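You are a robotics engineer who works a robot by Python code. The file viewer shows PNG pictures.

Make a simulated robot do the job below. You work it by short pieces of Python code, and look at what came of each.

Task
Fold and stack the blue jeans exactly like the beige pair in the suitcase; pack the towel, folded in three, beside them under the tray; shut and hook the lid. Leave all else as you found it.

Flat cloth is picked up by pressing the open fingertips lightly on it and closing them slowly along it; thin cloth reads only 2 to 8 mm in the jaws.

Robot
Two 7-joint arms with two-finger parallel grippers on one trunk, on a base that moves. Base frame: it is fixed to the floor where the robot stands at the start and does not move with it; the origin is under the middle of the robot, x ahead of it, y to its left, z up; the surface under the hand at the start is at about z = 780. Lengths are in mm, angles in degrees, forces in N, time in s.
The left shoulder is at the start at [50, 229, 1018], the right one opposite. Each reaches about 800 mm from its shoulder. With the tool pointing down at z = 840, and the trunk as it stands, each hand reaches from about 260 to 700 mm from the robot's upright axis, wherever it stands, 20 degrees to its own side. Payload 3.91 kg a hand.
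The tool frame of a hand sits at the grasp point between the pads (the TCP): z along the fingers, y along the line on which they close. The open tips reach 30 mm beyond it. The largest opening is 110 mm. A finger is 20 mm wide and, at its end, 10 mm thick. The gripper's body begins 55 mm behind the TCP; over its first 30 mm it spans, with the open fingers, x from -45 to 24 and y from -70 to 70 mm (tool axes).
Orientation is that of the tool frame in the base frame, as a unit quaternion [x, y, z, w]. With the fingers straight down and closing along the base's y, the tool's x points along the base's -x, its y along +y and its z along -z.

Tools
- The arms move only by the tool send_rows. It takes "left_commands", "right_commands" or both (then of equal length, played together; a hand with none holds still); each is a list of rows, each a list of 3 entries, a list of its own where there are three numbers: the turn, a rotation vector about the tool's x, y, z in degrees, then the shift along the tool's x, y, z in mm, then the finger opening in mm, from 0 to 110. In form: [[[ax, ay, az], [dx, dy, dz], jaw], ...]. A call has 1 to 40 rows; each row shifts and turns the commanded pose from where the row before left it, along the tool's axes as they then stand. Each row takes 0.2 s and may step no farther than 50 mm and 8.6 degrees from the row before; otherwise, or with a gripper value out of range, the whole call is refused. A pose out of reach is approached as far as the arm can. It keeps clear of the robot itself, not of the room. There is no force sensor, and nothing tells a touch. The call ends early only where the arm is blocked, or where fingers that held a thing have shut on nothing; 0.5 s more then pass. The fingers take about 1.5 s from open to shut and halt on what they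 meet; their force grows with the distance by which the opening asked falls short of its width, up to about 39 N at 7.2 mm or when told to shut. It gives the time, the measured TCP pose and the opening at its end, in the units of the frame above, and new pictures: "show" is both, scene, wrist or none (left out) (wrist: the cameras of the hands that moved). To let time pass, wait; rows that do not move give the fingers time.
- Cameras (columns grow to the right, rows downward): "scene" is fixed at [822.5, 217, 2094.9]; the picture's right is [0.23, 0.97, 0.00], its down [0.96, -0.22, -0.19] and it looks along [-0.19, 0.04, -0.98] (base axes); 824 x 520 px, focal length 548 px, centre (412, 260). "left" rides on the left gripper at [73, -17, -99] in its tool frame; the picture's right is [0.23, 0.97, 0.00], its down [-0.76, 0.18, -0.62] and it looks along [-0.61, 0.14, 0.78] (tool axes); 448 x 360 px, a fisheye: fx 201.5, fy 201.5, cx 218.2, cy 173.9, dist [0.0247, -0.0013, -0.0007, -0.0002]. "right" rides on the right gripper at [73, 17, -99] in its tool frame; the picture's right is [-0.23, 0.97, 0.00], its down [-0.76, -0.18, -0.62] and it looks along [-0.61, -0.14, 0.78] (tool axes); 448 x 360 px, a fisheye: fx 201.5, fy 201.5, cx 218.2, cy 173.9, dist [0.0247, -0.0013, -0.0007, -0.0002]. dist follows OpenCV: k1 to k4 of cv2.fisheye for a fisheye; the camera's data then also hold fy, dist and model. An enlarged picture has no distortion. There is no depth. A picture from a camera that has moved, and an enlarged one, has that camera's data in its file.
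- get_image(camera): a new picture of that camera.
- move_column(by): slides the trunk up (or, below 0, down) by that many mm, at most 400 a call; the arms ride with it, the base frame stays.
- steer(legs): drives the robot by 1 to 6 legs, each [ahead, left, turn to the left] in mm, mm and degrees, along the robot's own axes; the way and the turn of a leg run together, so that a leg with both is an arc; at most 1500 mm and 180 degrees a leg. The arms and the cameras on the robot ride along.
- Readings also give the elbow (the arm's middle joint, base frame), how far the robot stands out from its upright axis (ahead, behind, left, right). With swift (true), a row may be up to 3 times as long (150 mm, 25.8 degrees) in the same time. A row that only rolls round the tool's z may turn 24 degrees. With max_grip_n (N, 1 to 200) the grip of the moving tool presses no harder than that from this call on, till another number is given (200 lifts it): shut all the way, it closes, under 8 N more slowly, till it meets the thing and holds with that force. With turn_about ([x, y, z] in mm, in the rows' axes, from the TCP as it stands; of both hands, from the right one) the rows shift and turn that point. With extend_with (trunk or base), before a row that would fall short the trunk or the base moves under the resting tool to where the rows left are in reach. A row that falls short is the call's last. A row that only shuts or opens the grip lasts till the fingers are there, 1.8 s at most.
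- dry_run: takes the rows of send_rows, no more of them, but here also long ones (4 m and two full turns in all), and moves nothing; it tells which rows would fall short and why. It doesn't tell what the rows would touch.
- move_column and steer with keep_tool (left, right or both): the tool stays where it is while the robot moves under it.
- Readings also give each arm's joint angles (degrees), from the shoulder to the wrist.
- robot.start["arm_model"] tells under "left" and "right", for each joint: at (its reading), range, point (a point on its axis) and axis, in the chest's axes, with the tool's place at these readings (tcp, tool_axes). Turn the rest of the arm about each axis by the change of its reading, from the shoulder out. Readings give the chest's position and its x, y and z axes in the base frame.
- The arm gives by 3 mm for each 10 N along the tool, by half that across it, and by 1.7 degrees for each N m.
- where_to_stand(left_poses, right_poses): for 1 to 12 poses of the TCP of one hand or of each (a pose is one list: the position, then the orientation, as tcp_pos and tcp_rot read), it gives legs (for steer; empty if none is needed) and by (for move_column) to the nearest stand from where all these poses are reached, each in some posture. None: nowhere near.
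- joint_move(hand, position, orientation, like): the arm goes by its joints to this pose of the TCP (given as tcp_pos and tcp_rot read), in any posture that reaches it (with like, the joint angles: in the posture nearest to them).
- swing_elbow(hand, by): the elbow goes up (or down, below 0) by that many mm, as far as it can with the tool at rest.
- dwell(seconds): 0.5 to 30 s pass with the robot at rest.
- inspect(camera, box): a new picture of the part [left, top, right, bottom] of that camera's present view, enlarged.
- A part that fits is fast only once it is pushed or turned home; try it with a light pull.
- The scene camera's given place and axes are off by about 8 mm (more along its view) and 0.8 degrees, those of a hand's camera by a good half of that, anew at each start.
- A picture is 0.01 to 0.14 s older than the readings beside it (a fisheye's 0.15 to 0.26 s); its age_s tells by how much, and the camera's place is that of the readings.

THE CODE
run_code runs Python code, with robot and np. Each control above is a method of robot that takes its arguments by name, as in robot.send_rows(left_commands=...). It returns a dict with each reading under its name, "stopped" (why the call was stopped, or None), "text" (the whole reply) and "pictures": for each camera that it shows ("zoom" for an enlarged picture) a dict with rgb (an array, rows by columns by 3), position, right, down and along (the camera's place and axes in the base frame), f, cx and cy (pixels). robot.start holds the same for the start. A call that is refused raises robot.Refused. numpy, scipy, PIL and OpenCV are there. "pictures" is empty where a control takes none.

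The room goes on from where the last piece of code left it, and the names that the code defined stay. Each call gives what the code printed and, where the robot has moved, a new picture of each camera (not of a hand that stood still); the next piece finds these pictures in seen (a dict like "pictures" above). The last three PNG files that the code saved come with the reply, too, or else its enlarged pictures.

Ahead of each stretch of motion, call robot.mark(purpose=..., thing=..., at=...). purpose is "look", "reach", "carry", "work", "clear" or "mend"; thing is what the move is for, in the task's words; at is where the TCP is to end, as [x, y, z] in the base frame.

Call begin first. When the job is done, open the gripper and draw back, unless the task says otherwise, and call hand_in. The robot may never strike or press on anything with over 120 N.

Request:
begin()

```text
The code runs in /workdir/runs/start0.
time: 0.0
left_tcp_pos: [408.8, 247.3, 952.6]
left_tcp_rot: [0.0, 1.0, 0.003, 0.004]
left_gripper_width: 109.9
left_joint angles: [114.9, 56.7, -97.0, 111.0, 107.1, -98.0, 54.7]
left_elbow: [220.0, 476.9, 1095.0]
right_tcp_pos: [406.8, -89.4, 1021.7]
right_tcp_rot: [0.003, 1.0, 0.003, 0.001]
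right_gripper_width: 109.9
right_joint angles: [121.6, 29.3, -94.0, 98.5, -60.9, 97.0, -109.5]
right_elbow: [289.0, -362.9, 1164.1]
trunk travel left (down, up): [-238.0, 265.0]
robot x, y, heading: [-2.2, -1.4, -0.1]
stands out: [460.0, 300.0, 540.0, 420.0]
chest position: [0.0, 0.1, 1018.3]
chest axes: [[1.0, 0.0, 0.0], [0.0, 1.0, 0.0], [0.0, 0.0, 1.0]]
at 0 s; pictures: scene, right, left
```

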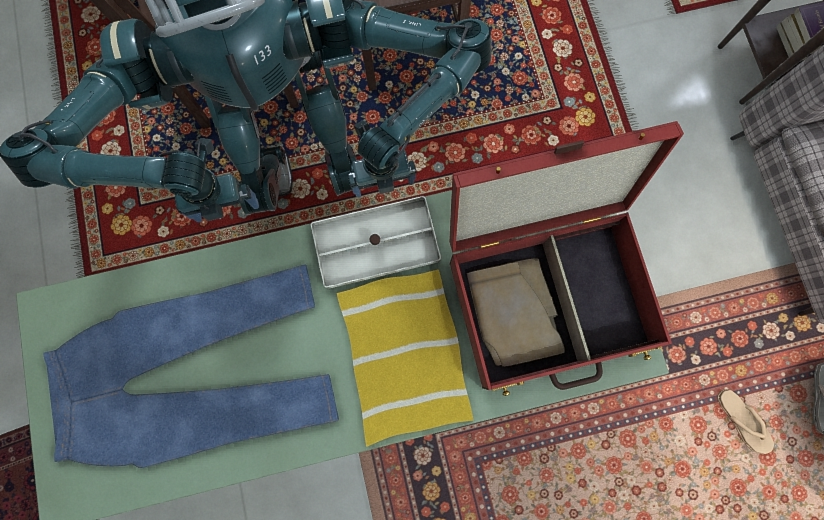

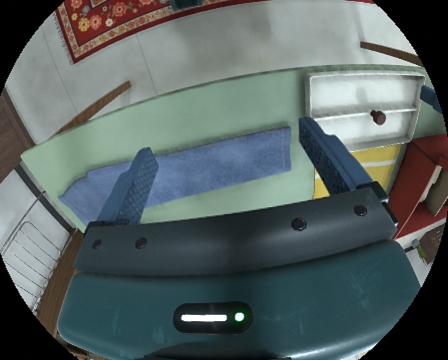

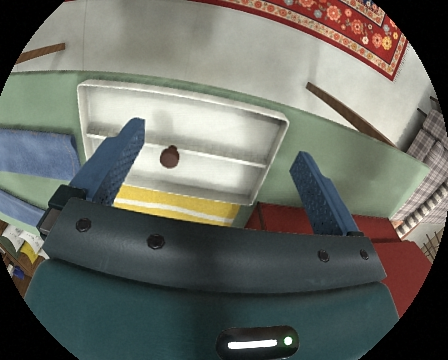

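```python
import json
from PIL import Image
st=robot.start
print(st.keys())
print(st['text'] if 'text' in st else '')
print({k:(v if k!='rgb' else v.shape) for k,v in st['pictures']['scene'].items()})
print(st['arm_model'])
def zoom(cam,box,name):
    r=robot.inspect(camera=cam,box=box)
    p=r['pictures']['zoom']
    Image.fromarray(p['rgb']).save(name)
    return p
z1=zoom('scene',[440,110,700,410],'z1.png')
z2=zoom('scene',[455,230,605,390],'z2.png')
z3=zoom('scene',[20,240,360,490],'z3.png')
for z in (z1,z2,z3): print({k:(v if k!='rgb' else v.shape) for k,v in z.items()})
```

```text
dict_keys(['stopped', 'text', 'time', 'left_tcp_pos', 'left_tcp_rot', 'left_gripper_width', 'left_joint angles', 'left_elbow', 'right_tcp_pos', 'right_tcp_rot', 'right_gripper_width', 'right_joint angles', 'right_elbow', 'trunk travel left (down, up)', 'robot x, y, heading', 'stands out', 'chest position', 'chest axes', 'pictures', 'arm_model'])
time: 0.0
left_tcp_pos: [408.8, 247.3, 952.6]
left_tcp_rot: [0.0, 1.0, 0.003, 0.004]
left_gripper_width: 109.9
left_joint angles: [114.9, 56.7, -97.0, 111.0, 107.1, -98.0, 54.7]
left_elbow: [220.0, 476.9, 1095.0]
right_tcp_pos: [406.8, -89.4, 1021.7]
right_tcp_rot: [0.003, 1.0, 0.003, 0.001]
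right_gripper_width: 109.9
right_joint angles: [121.6, 29.3, -94.0, 98.5, -60.9, 97.0, -109.5]
right_elbow: [289.0, -362.9, 1164.1]
trunk travel left (down, up): [-238.0, 265.0]
robot x, y, heading: [-2.2, -1.4, -0.1]
stands out: [460.0, 300.0, 540.0, 420.0]
chest position: [0.0, 0.1, 1018.3]
chest axes: [[1.0, 0.0, 0.0], [0.0, 1.0, 0.0], [0.0, 0.0, 1.0]]
{'position': array([ 822.5,  217. , 2094.9]), 'right': array([0.2271, 0.9739, 0.    ]), 'down': array([ 0.9558, -0.2229, -0.1916]), 'along': array([-0.1865,  0.0435, -0.9815]), 'f': 547.7, 'cx': 412.0, 'cy': 260.0, 'age_s': 0.052, 'rgb': (520, 824, 3)}
{'left': {'at': [114.88, 56.73, -97.03, 111.04, 107.11, -97.96, 54.66], 'range': [[-66.0, 170.0], [-23.0, 147.0], [-147.0, 147.0], [2.0, 144.0], [-164.0, 164.0], [-115.0, 115.0], [-172.0, 172.0]], 'point': [[50.0, 164.6, 0.0], [50.0, 229.0, 0.0], [96.3, 306.8, 21.5], [220.4, 477.3, 76.3], [290.4, 411.4, 95.7], [407.0, 246.5, 124.1], [407.5, 246.8, 69.1]], 'axis': [[0.0, -1.0, 0.0], [-0.4207, 0.0, 0.9072], [-0.4977, -0.8361, -0.2308], [0.3247, 0.0671, -0.9434], [-0.572, 0.8083, -0.1394], [-0.8154, -0.5787, -0.0101], [-0.0088, -0.0051, 0.9999]], 'slides': [False, False, False, False, False, False, False], 'tcp': [408.7, 247.5, -65.9], 'tool_axes': [[-1.0, -0.0004, -0.0088], [-0.0005, 1.0, 0.0051], [0.0088, 0.0051, -0.9999]]}, 'right': {'at': [121.63, 29.27, -93.98, 98.52, -60.94, 97.01, -109.49], 'range': [[-66.0, 170.0], [-23.0, 147.0], [-147.0, 147.0], [2.0, 144.0], [-164.0, 164.0], [-115.0, 115.0], [-172.0, 172.0]], 'point': [[50.0, -164.6, 0.0], [50.0, -229.0, 0.0], [119.1, -274.5, 42.6], [289.3, -363.1, 145.8], [337.6, -280.7, 167.6], [406.3, -90.3, 193.4], [406.4, -90.1, 138.4]], 'axis': [[0.0, -1.0, 0.0], [0.5245, 0.0, -0.8514], [0.7427, -0.4889, 0.4576], [-0.4943, 0.0606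, 0.8672], [0.3367, 0.9331, 0.1267], [-0.9407, 0.3394, 0.0002], [0.0014, 0.0045, -1.0]], 'slides': [False, False, False, False, False, False, False], 'tcp': [406.6, -89.5, 3.4], 'tool_axes': [[-1.0, 0.006, -0.0014], [0.006, 1.0, 0.0045], [0.0014, 0.0045, -1.0]]}}
{'position': array([ 822.5,  217. , 2094.9]), 'right': array([0.2271, 0.9739, 0.    ]), 'down': array([ 0.9558, -0.2229, -0.1916]), 'along': array([-0.1865,  0.0435, -0.9815]), 'f': 949.3, 'cx': 138.1, 'cy': 260.0, 'age_s': 0.052, 'rgb': (520, 824, 3)}
{'position': array([ 822.5,  217. , 2094.9]), 'right': array([0.2271, 0.9739, 0.    ]), 'down': array([ 0.9558, -0.2229, -0.1916]), 'along': array([-0.1865,  0.0435, -0.9815]), 'f': 1779.9, 'cx': 28.5, 'cy': 97.5, 'age_s': 0.052, 'rgb': (520, 824, 3)}
{'position': array([ 822.5,  217. , 2094.9]), 'right': array([0.2271, 0.9739, 0.    ]), 'down': array([ 0.9558, -0.2229, -0.1916]), 'along': array([-0.1865,  0.0435, -0.9815]), 'f': 1139.1, 'cx': 857.0, 'cy': 41.6, 'age_s': 0.052, 'rgb': (520, 824, 3)}
at 0 s; pictures: z1.png, z2.png, z3.png
```

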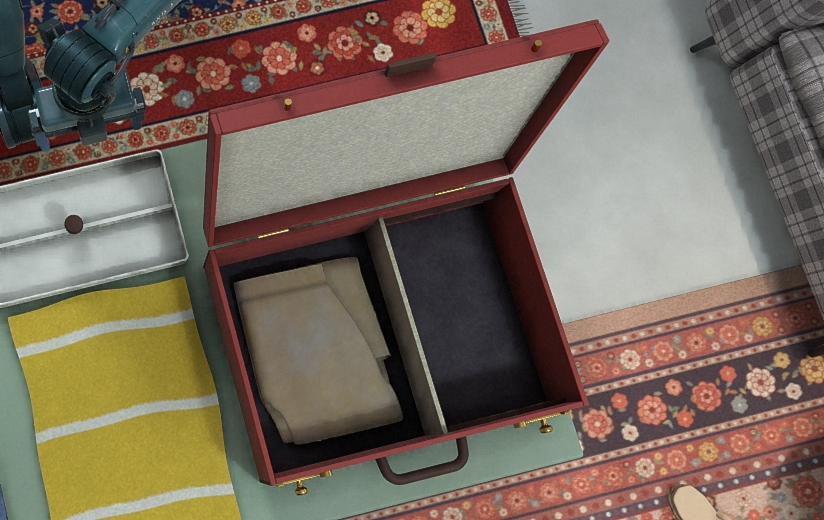

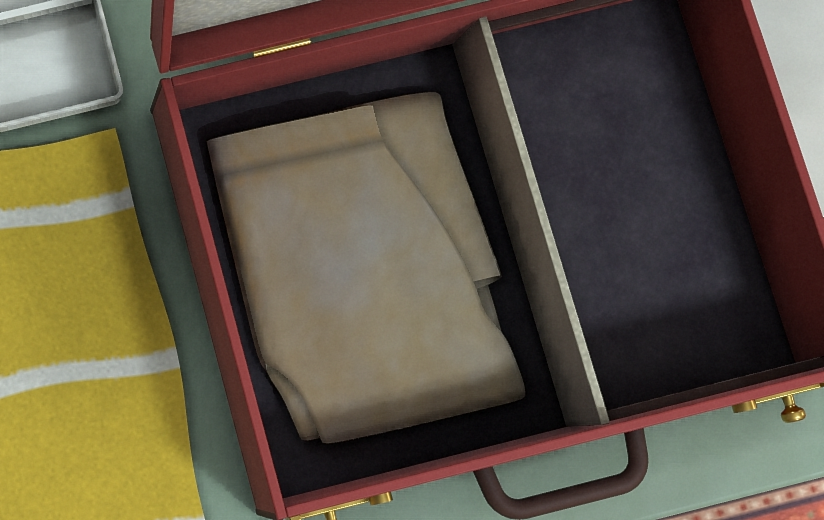

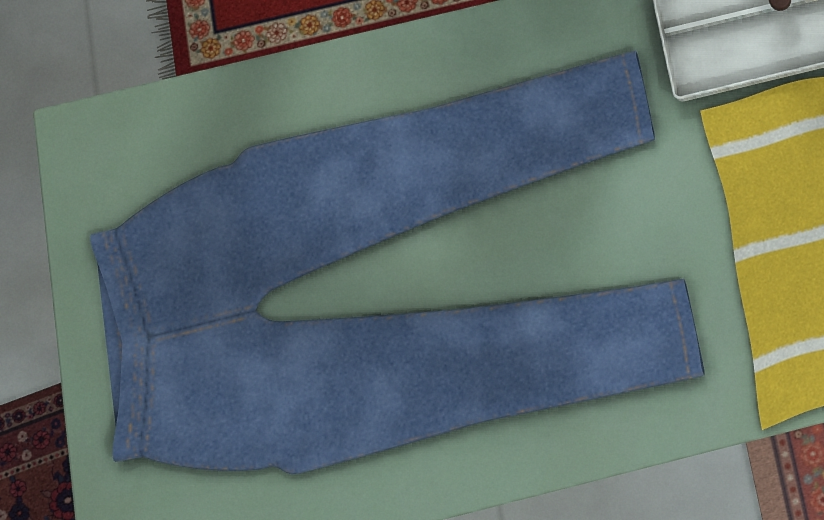

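```python
import cv2
from PIL import ImageDraw
from scipy.spatial.transform import Rotation as R
def ray(p,u,v):
    if p.get('dist') is not None and len(p.get('dist'))>0 and 'fish' in str(p.get('model','fish')):
        K=np.array([[p['f'],0,p['cx']],[0,p.get('fy',p['f']),p['cy']],[0,0,1.]])
        x=(u-p['cx'])/p['f']; y=(v-p['cy'])/p.get('fy',p['f'])
        td=np.hypot(x,y); k=p['dist']; t=td
        for i in range(20):
            t=td/(1+k[0]*t**2+k[1]*t**4+k[2]*t**6+k[3]*t**8)
        s=np.sin(t)/max(td,1e-9)
        d=p['right']*x*s+p['down']*y*s+p['along']*np.cos(t)
    else:
        d=p['right']*(u-p['cx'])/p['f']+p['down']*(v-p['cy'])/p['f']+p['along']
    return np.array(p['position'],float),d/np.linalg.norm(d)
def onz(p,u,v,z):
    o,d=ray(p,u,v); return o+d*(z-o[2])/d[2]
def proj(p,P):
    P=np.asarray(P,float)-p['position']
    x=P@p['right']; y=P@p['down']; z=P@p['along']
    if p.get('dist') is not None and len(p.get('dist'))>0:
        k=p['dist']; r=np.hypot(x,y); t=np.arctan2(r,z)
        td=t*(1+k[0]*t**2+k[1]*t**4+k[2]*t**6+k[3]*t**8)
        return np.stack([p['cx']+p['f']*td*x/np.maximum(r,1e-9),p['cy']+p.get('fy',p['f'])*td*y/np.maximum(r,1e-9)],-1)
    return np.stack([p['cx']+p['f']*x/z,p['cy']+p['f']*y/z],-1)
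def tri(obs):
    A=np.zeros((3,3));b=np.zeros(3)
    for p,u,v in obs:
        o,d=ray(p,u,v);M=np.eye(3)-np.outer(d,d);A+=M;b+=M@o
    X=np.linalg.solve(A,b)
    return X,[round(float(np.linalg.norm(np.cross(X-ray(p,u,v)[0],ray(p,u,v)[1]))),1) for p,u,v in obs]
def ortho(p,x0,x1,y0,y1,z,s,name=None,grid=50,pts=None):
    # image right=+y, down=+x
    xs=np.arange(x0,x1,1/s); ys=np.arange(y0,y1,1/s)
    X,Y=np.meshgrid(xs,ys,indexing='ij')
    uv=proj(p,np.stack([X,Y,np.full_like(X,z)],-1)).astype(np.float32)
    im=cv2.remap(p['rgb'],uv[...,0],uv[...,1],cv2.INTER_CUBIC)
    I=Image.fromarray(im); D=ImageDraw.Draw(I,'RGBA')
    if grid:
        for x in range(int(np.ceil(x0/grid)*grid),int(x1),grid):
            D.line([(0,(x-x0)*s),(I.width,(x-x0)*s)],fill=(255,255,255,60)); D.text((2,(x-x0)*s),str(x),fill=(255,255,0,255))
        for y in range(int(np.ceil(y0/grid)*grid),int(y1),grid):
            D.line([((y-y0)*s,0),((y-y0)*s,I.height)],fill=(255,255,255,60)); D.text(((y-y0)*s+2,2),str(y),fill=(255,255,0,255))
    if pts is not None:
        for q in pts:
            u=(q[1]-y0)*s;v=(q[0]-x0)*s
            D.ellipse([u-3,v-3,u+3,v+3],outline=(255,0,0,255))
    if name: I.save(name)
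    return I
S0=st['pictures']['scene']
print({k:(v if k!='rgb' else v.shape) for k,v in st['pictures']['left'].items()})
ortho(S0,200,1050,-800,950,780,0.9,'o1.png')
z4=zoom('scene',[465,250,575,370],'z4.png')
I=Image.fromarray(z4['rgb']); a=np.array(I).astype(float)
a=np.clip((a/255)**0.8*1.4,0,1)*255
Image.fromarray(a.astype(np.uint8)).resize((1648,1040),Image.LANCZOS).save('z4.png')
z5=zoom('scene',[480,340,670,410],'z5.png')
```

```text
{'position': array([ 334.6,  229.1, 1050.1]), 'right': array([-0.2259,  0.9741,  0.0021]), 'down': array([0.7564, 0.174 , 0.6304]), 'along': array([ 0.6138,  0.1441, -0.7762]), 'f': 201.5, 'cx': 218.2, 'cy': 173.9, 'fy': 201.5, 'dist': array([ 0.0247, -0.0013, -0.0007, -0.0002]), 'model': 'fisheye', 'age_s': 0.176, 'rgb': (360, 448, 3)}
at 0 s; pictures: o1.png, z4.png, z5.png
```

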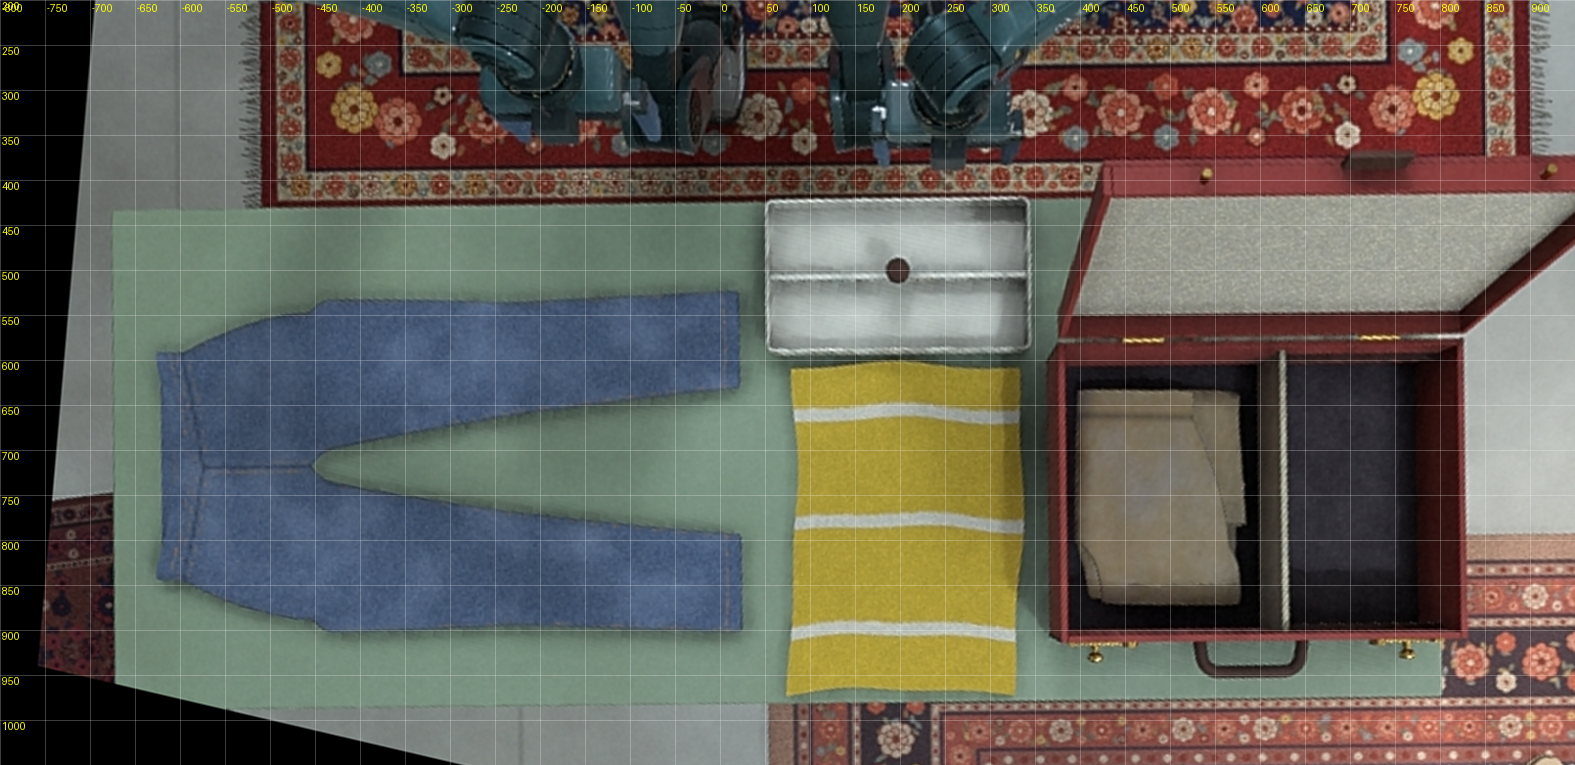

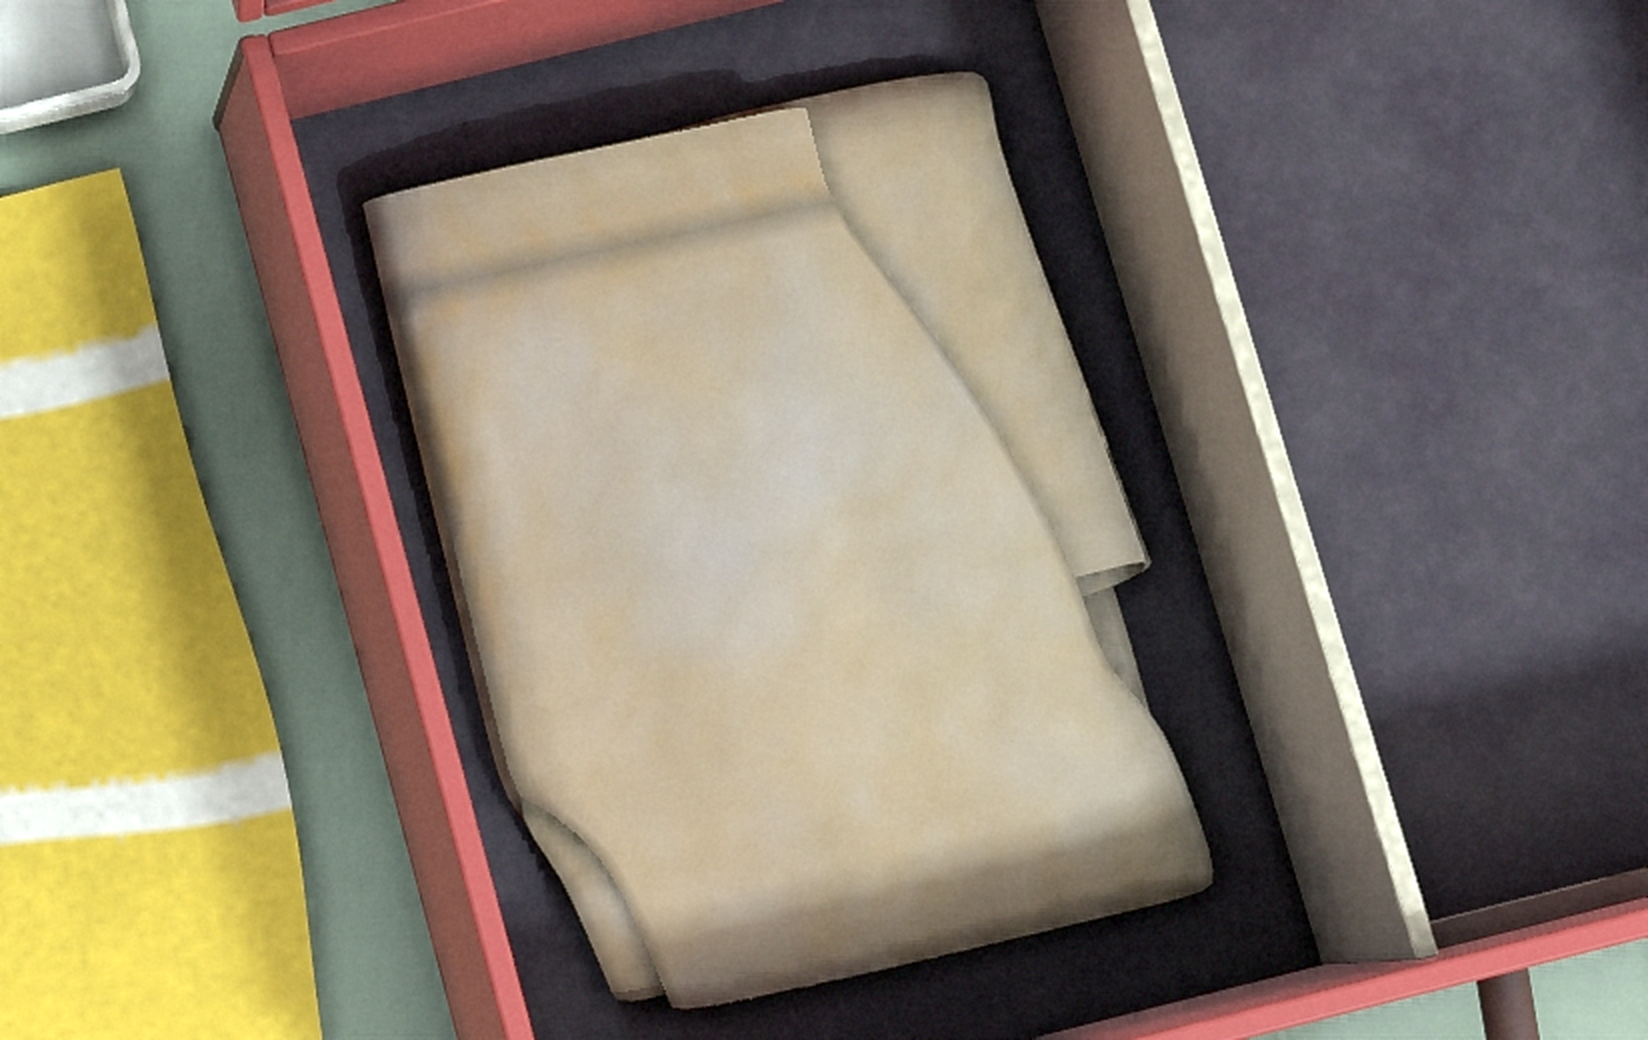

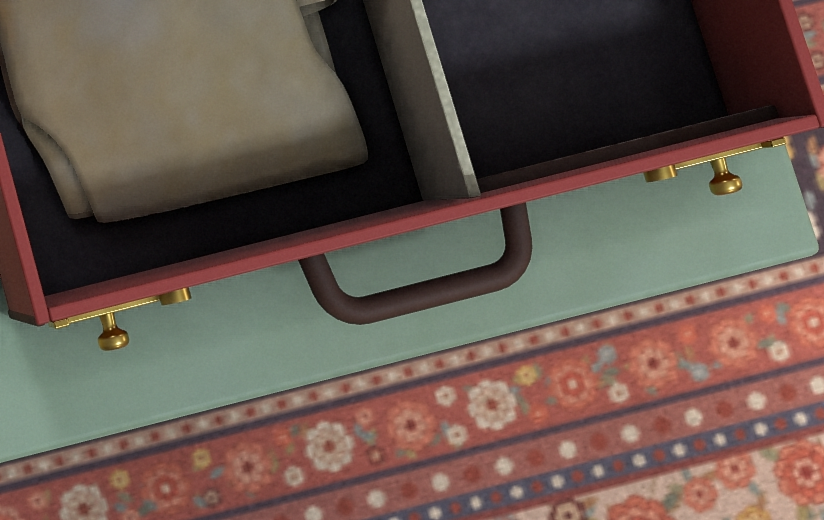

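```python
ortho(S0,-700,1500,-1500,2000,0,0.42,'o2.png',grid=200)
z6=zoom('scene',[160,0,460,240],'z6.png')
Image.fromarray(z6['rgb']).resize((1648,1040),Image.LANCZOS).save('z6.png')
a=np.hstack([st['pictures']['right']['rgb'],st['pictures']['left']['rgb']])
Image.fromarray(a).resize((1792,720),Image.LANCZOS).save('h.png')
```

```text
at 0 s; pictures: o2.png, z6.png, h.png
```

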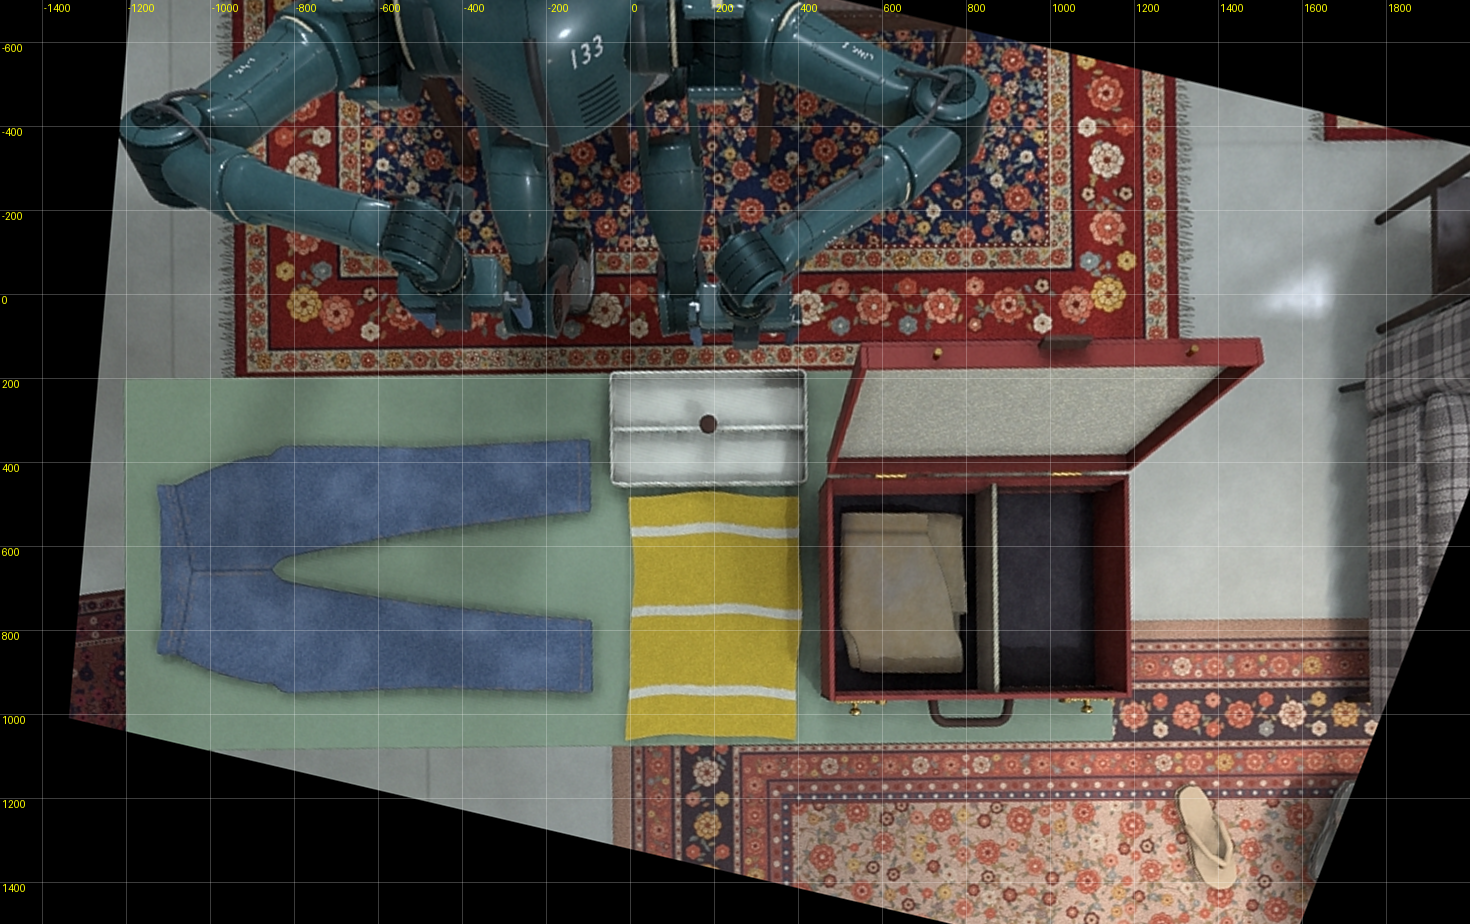

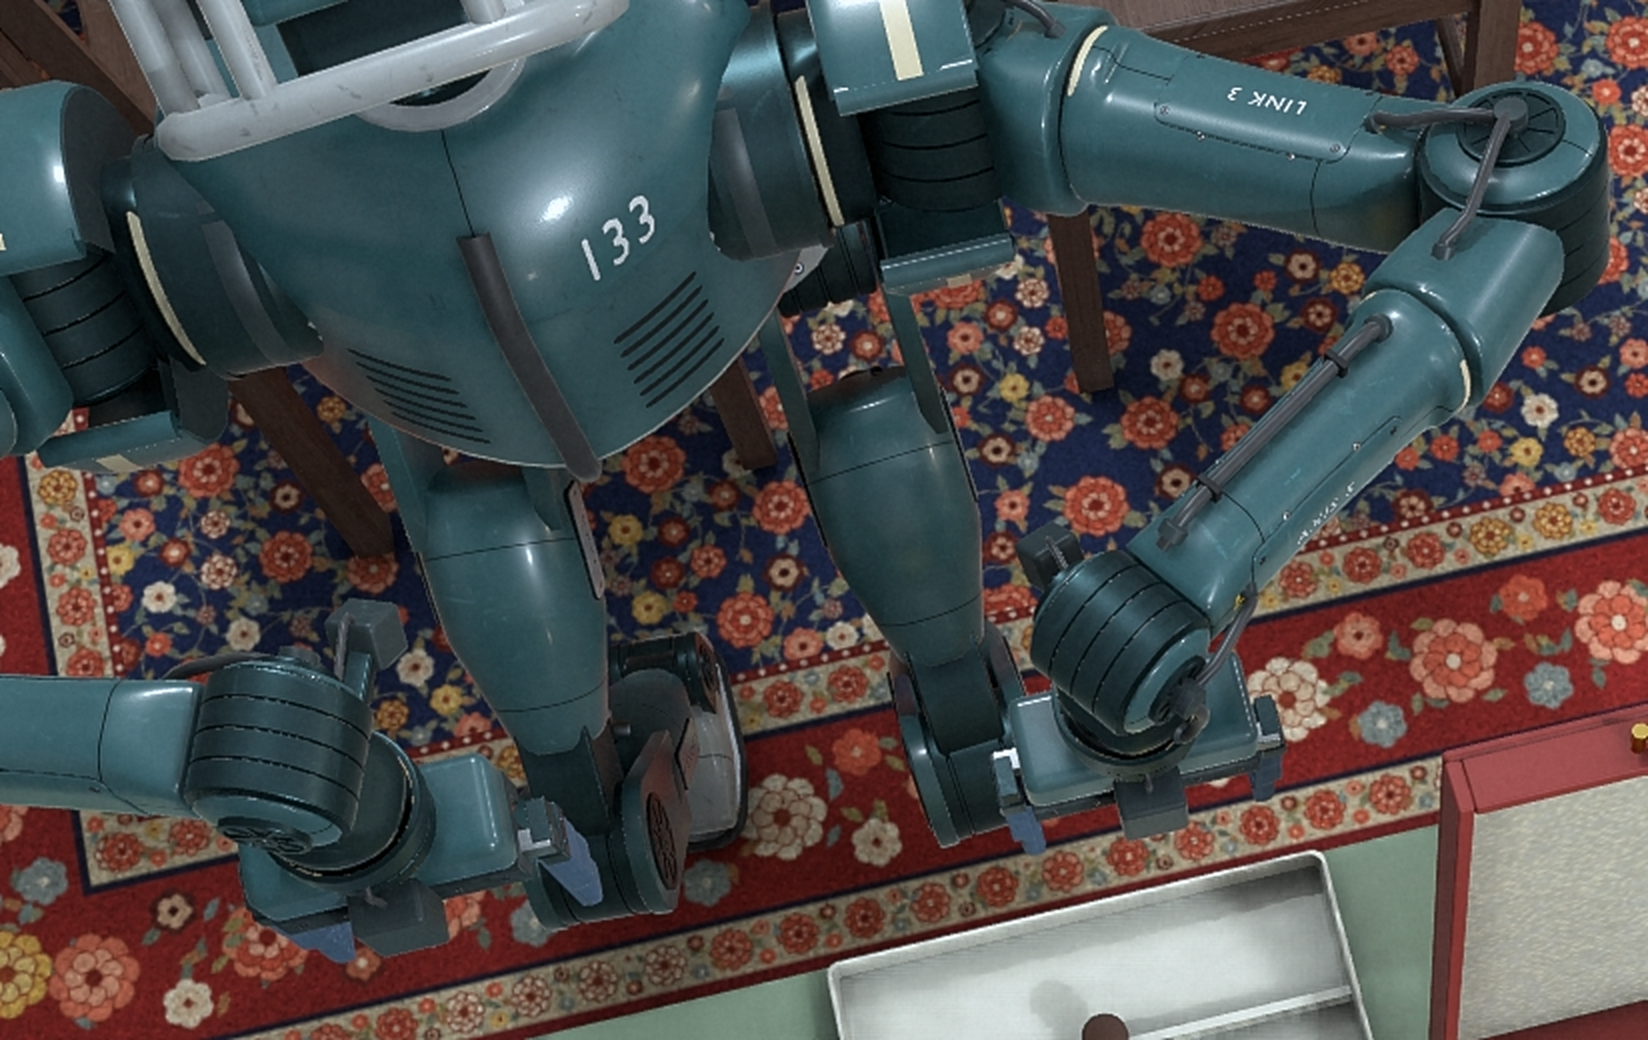

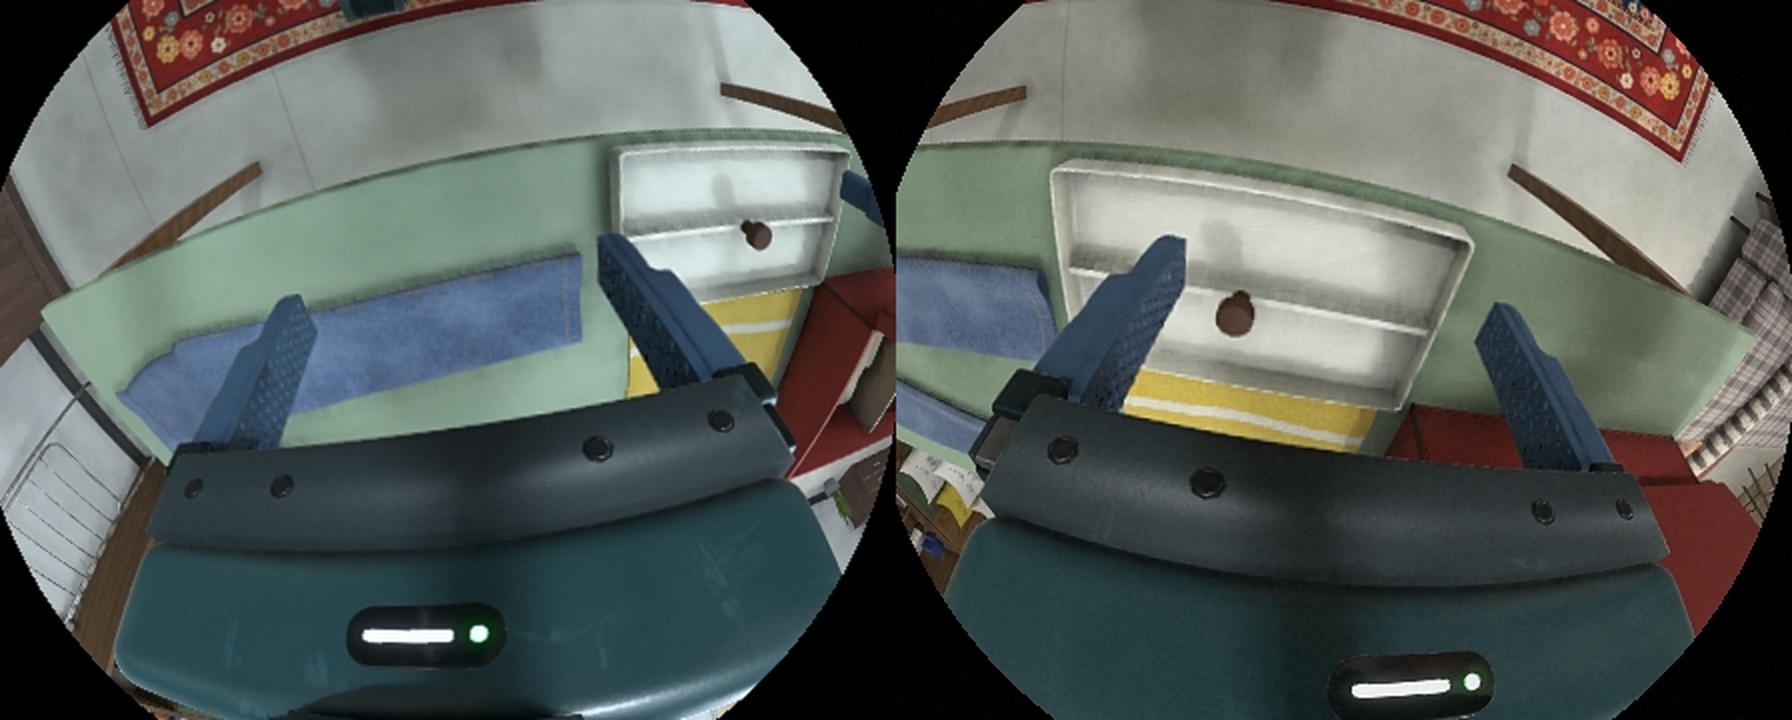

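```python
za=zoom('left',[0,200,110,330],'za.png')
zb=zoom('left',[350,90,448,310],'zb.png')
zc=zoom('right',[0,140,110,340],'zc.png')
for z in (za,zb,zc): print({k:(np.round(v,2) if k!='rgb' and not isinstance(v,str) else 0) for k,v in z.items()})
L0=st['pictures']['left'];R0=st['pictures']['right']
print('knob',tri([(S0,375,239.5),(L0,169.5,157.5),(R0,379,117.5)]))
print('tray corner near right',tri([(S0,311.5,222.5),(L0,79,81),(R0,307,73)]))
print('tray corner near left',tri([(S0,424,197),(L0,288,118),(R0,424,75)]))
print('hem corner',tri([(S0,306,265),(L0,71,135),(R0,290,127)]))
print('table corner',tri([(S0,17,293),(R0,21,154)]))
print('leg foot',onz(L0,308,85,0),onz(L0,64,46,0),onz(R0,129,84,0),onz(R0,361,45,0))
print('table corner L',onz(L0,428,166,780))
```

```text
{'position': array([ 334.6,  229.1, 1050.1]), 'right': array([-0.23,  0.97,  0.  ]), 'down': array([0.76, 0.17, 0.63]), 'along': array([ 0.61,  0.14, -0.78]), 'f': np.float64(223.9), 'cx': np.float64(479.8), 'cy': np.float64(-32.2), 'age_s': np.float64(0.18), 'rgb': 0}
{'position': array([ 334.6,  229.1, 1050.1]), 'right': array([-0.23,  0.97,  0.  ]), 'down': array([0.76, 0.17, 0.63]), 'along': array([ 0.61,  0.14, -0.78]), 'f': np.float64(104.4), 'cx': np.float64(223.8), 'cy': np.float64(223.8), 'age_s': np.float64(0.18), 'rgb': 0}
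{'position': array([ 334.2,  -71.7, 1120.5]), 'right': array([0.24, 0.97, 0.  ]), 'down': array([ 0.76, -0.19,  0.62]), 'along': array([ 0.61, -0.14, -0.78]), 'f': np.float64(184.8), 'cx': np.float64(396.1), 'cy': np.float64(51.5), 'age_s': np.float64(0.18), 'rgb': 0}
knob (array([506.70277872, 200.4896714 , 819.78728562]), [5.0, 3.7, 5.3])
tray corner near right (array([419.04649819,  54.89081505, 796.92990951]), [9.5, 7.3, 6.1])
tray corner near left (array([422.27537835, 344.00301086, 803.21021857]), [9.0, 8.8, 5.4])
hem corner (array([519.08999886,  19.47806013, 786.45320731]), [8.3, 8.5, 6.0])
table corner (array([ 412.20389561, -707.31840475,  742.24093815]), [12.4, 12.4])
leg foot [447.89943215 759.65908613   0.        ] [ 456.94897279 -630.15961275    0.        ] [ 436.71485306 -621.56522116    0.        ] [461.47838439 765.20651625   0.        ]
table corner L [401.68564944 799.1839519  780.        ]
at 0 s; pictures: za.png, zb.png, zc.png
```

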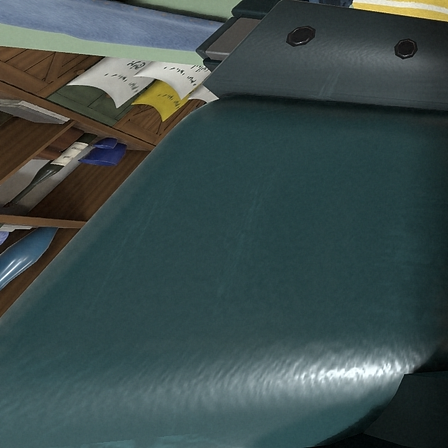

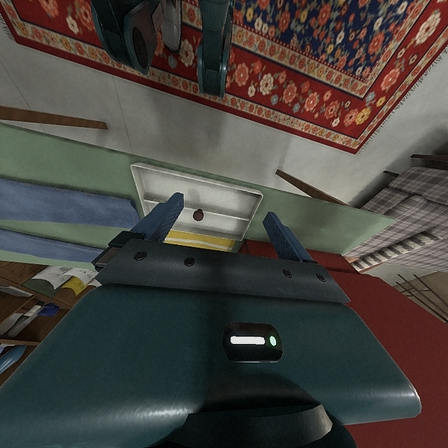

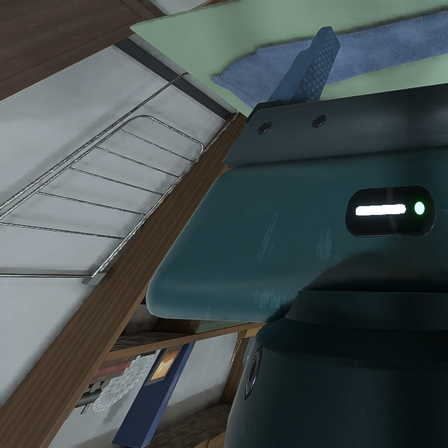

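```python
def pano(plist,az0,az1,el0,el1,s):
    az=np.radians(np.arange(az0,az1,-1/s)); el=np.radians(np.arange(el1,el0,-1/s))
    E,A=np.meshgrid(el,az,indexing='ij')
    D=np.stack([np.cos(E)*np.cos(A),np.cos(E)*np.sin(A),np.sin(E)],-1)
    out=np.zeros(D.shape,np.uint8)
    for p in plist:
        uv=proj(p,D*1000+p['position']).astype(np.float32)
        ok=(D@p['along']>(-0.3 if 'dist' in p else 0.05))&(uv[...,0]>0)&(uv[...,1]>0)&(uv[...,0]<p['rgb'].shape[1]-1)&(uv[...,1]<p['rgb'].shape[0]-1)
        im=cv2.remap(p['rgb'],uv[...,0],uv[...,1],cv2.INTER_CUBIC)
        out[ok]=im[ok]
    I=Image.fromarray(out);Dr=ImageDraw.Draw(I,'RGBA')
    for a in range(int(az1//10*10),az0+1,10):
        Dr.line([((az0-a)*s,0),((az0-a)*s,I.height)],fill=(255,255,255,50));Dr.text(((az0-a)*s+2,2),str(a),fill=(255,255,0,255))
    for e in range(int(el0//10*10),el1+1,10):
        Dr.line([(0,(el1-e)*s),(I.width,(el1-e)*s)],fill=(255,255,255,50));Dr.text((2,(el1-e)*s),str(e),fill=(255,255,0,255))
    return I
zl=zoom('left',[0,215,60,290],'za.png')
zr=zoom('right',[20,190,100,300],'za.png')
zr2=zoom('right',[385,200,448,290],'za.png')
a=pano([L0,za,zl],85,-85,-45,15,9); b=pano([R0,zc,zr,zr2],85,-85,-45,15,9)
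Image.fromarray(np.vstack([np.array(a),np.array(b)])).save('p.png')
```

```text
at 0 s; pictures: za.png, p.png
```

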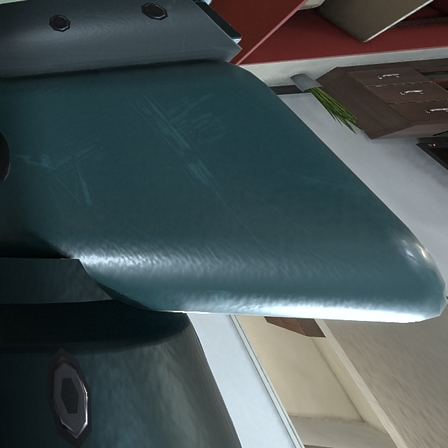

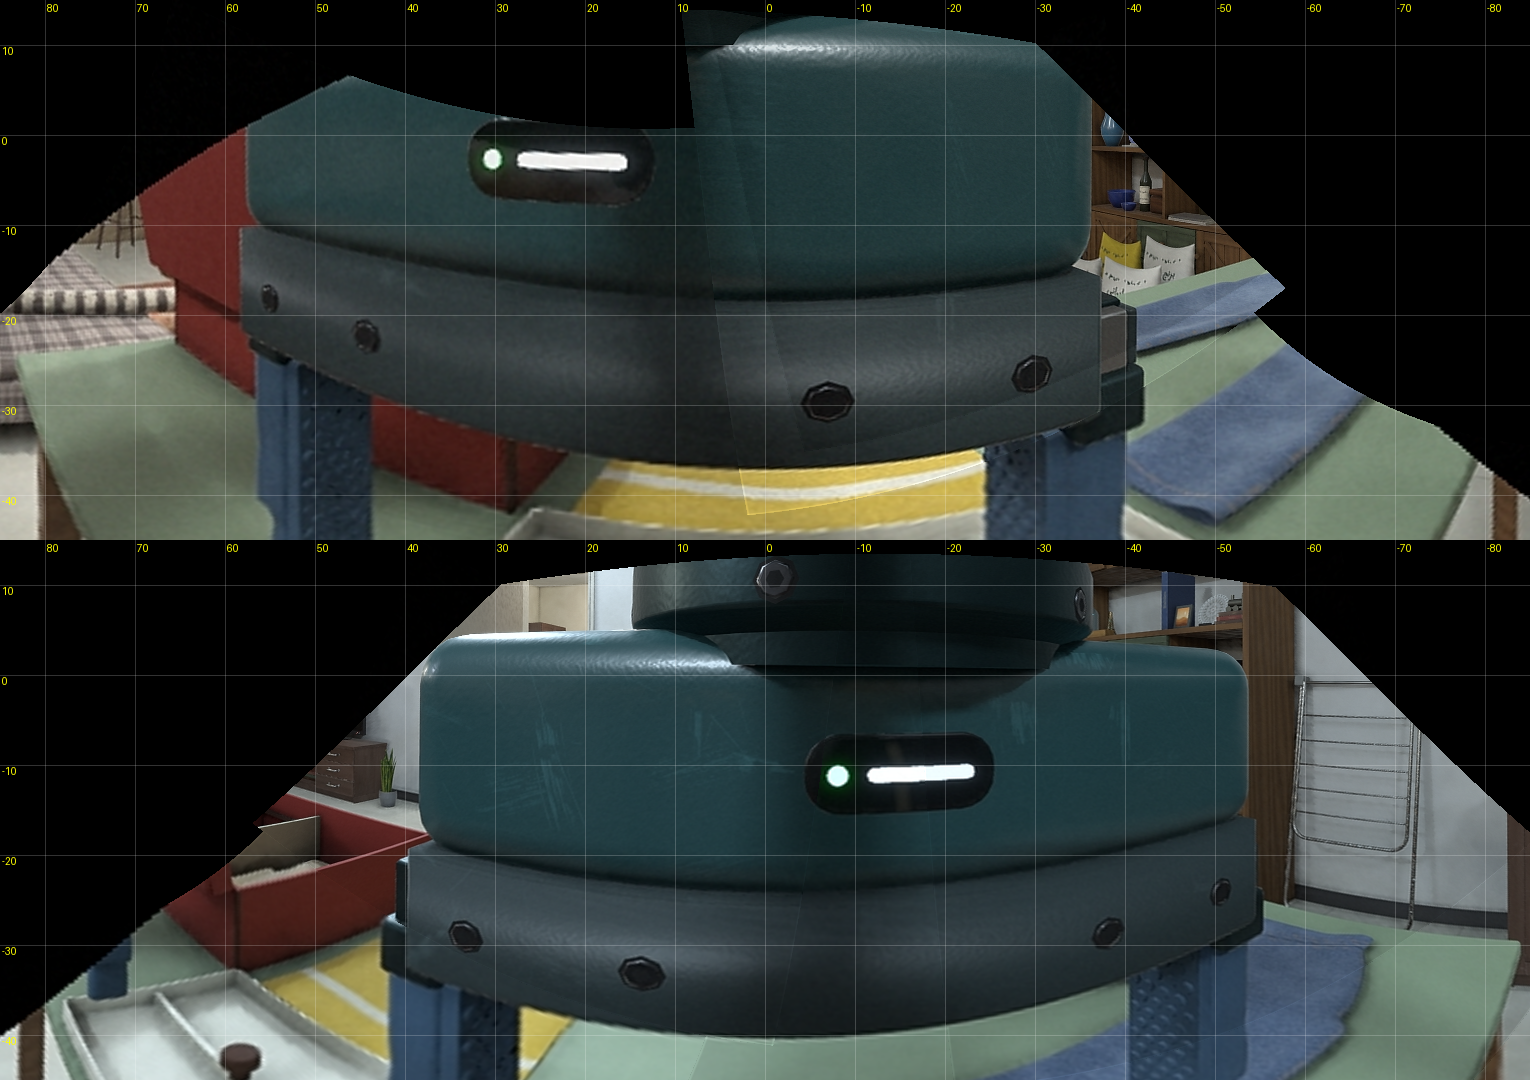

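```python
def Rq(q): return R.from_quat(q).as_matrix()
def tips(rd,h):
    P=np.array(rd[h+'_tcp_pos']);M=Rq(rd[h+'_tcp_rot']);w=rd[h+'_gripper_width']
    return [P+M@np.array([0,s*(w/2+5),30]) for s in(-1,1)]
def mark(p,pts,name,sc=1,r=3):
    I=Image.fromarray(p['rgb'])
    if sc!=1: I=I.resize((int(I.width*sc),int(I.height*sc)),Image.LANCZOS)
    D=ImageDraw.Draw(I)
    for q in pts:
        u,v=(proj(p,q)+0.5)*sc-0.5
        D.ellipse([u-r,v-r,u+r,v+r],outline=(255,0,0))
    I.save(name);return I
zt=zoom('scene',[320,150,430,215],'zt.png')
mark(zt,tips(st,'left'),'zt.png')
print([proj(zt,t) for t in tips(st,'left')])
zl1=zoom('scene',[440,130,600,230],'zl1.png')
zl2=zoom('scene',[540,110,700,240],'zl2.png')
```

```text
[array([279.22751514, 292.29117773]), array([669.78080415, 204.78660849])]
at 0 s; pictures: zt.png, zl1.png, zl2.png
```

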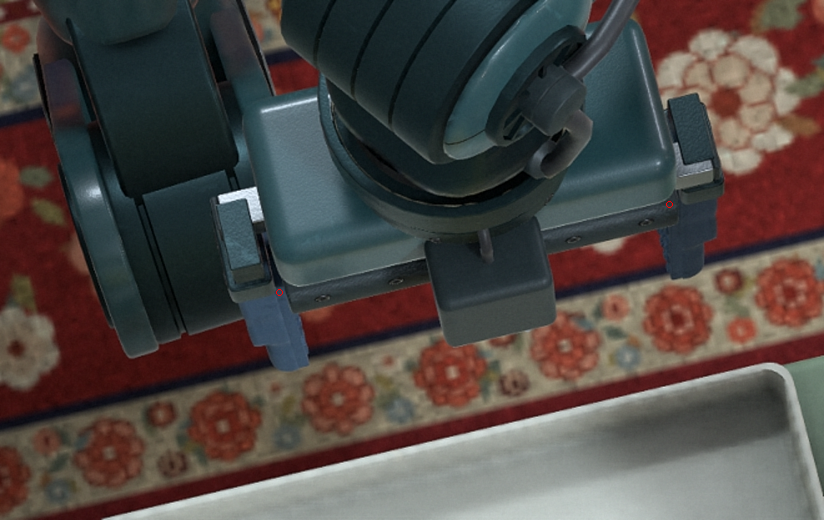

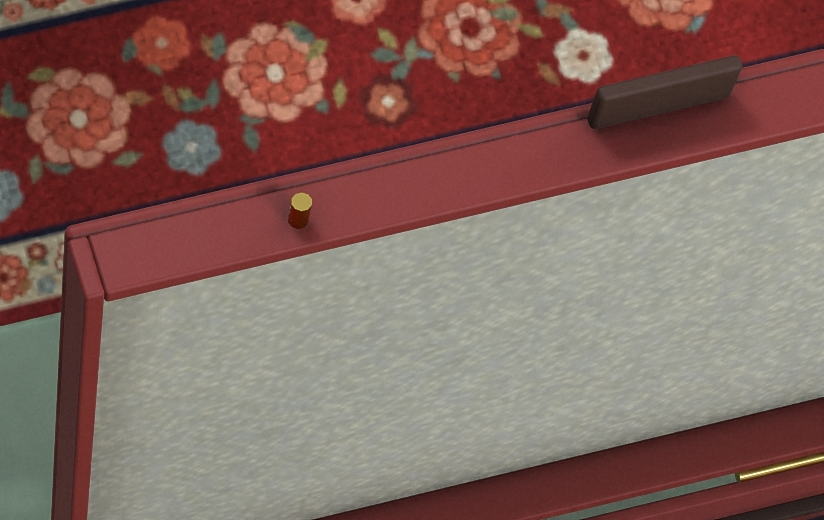

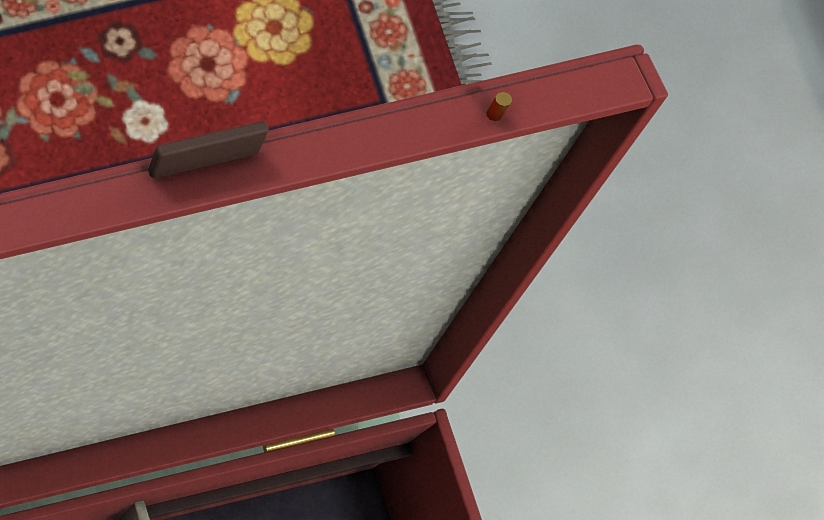

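```python
zR=zoom('right',[180,60,330,200],'za.png')
zR2=zoom('right',[15,120,150,240],'za.png')
zL=zoom('left',[130,60,320,235],'za.png')
zS=zoom('scene',[200,185,470,330],'za.png')
a=ortho(zS,380,700,-250,400,780,1.8); b=ortho(R0,380,700,-250,400,780,1.8); c=ortho(L0,380,700,-250,400,780,1.8)
Image.fromarray(np.vstack([np.array(a),np.array(b),np.array(c)])).save('p.png')
a=ortho(S0,380,800,-750,-200,780,1.4); b=ortho(zR2,380,800,-750,-200,780,1.4)
Image.fromarray(np.hstack([np.array(a),np.array(b)])).save('p2.png')
zt2=zoom('scene',[165,165,275,235],'zt.png')
mark(zt2,tips(st,'right'),'zt.png')
```

```text
at 0 s; pictures: p.png, p2.png, zt.png
```

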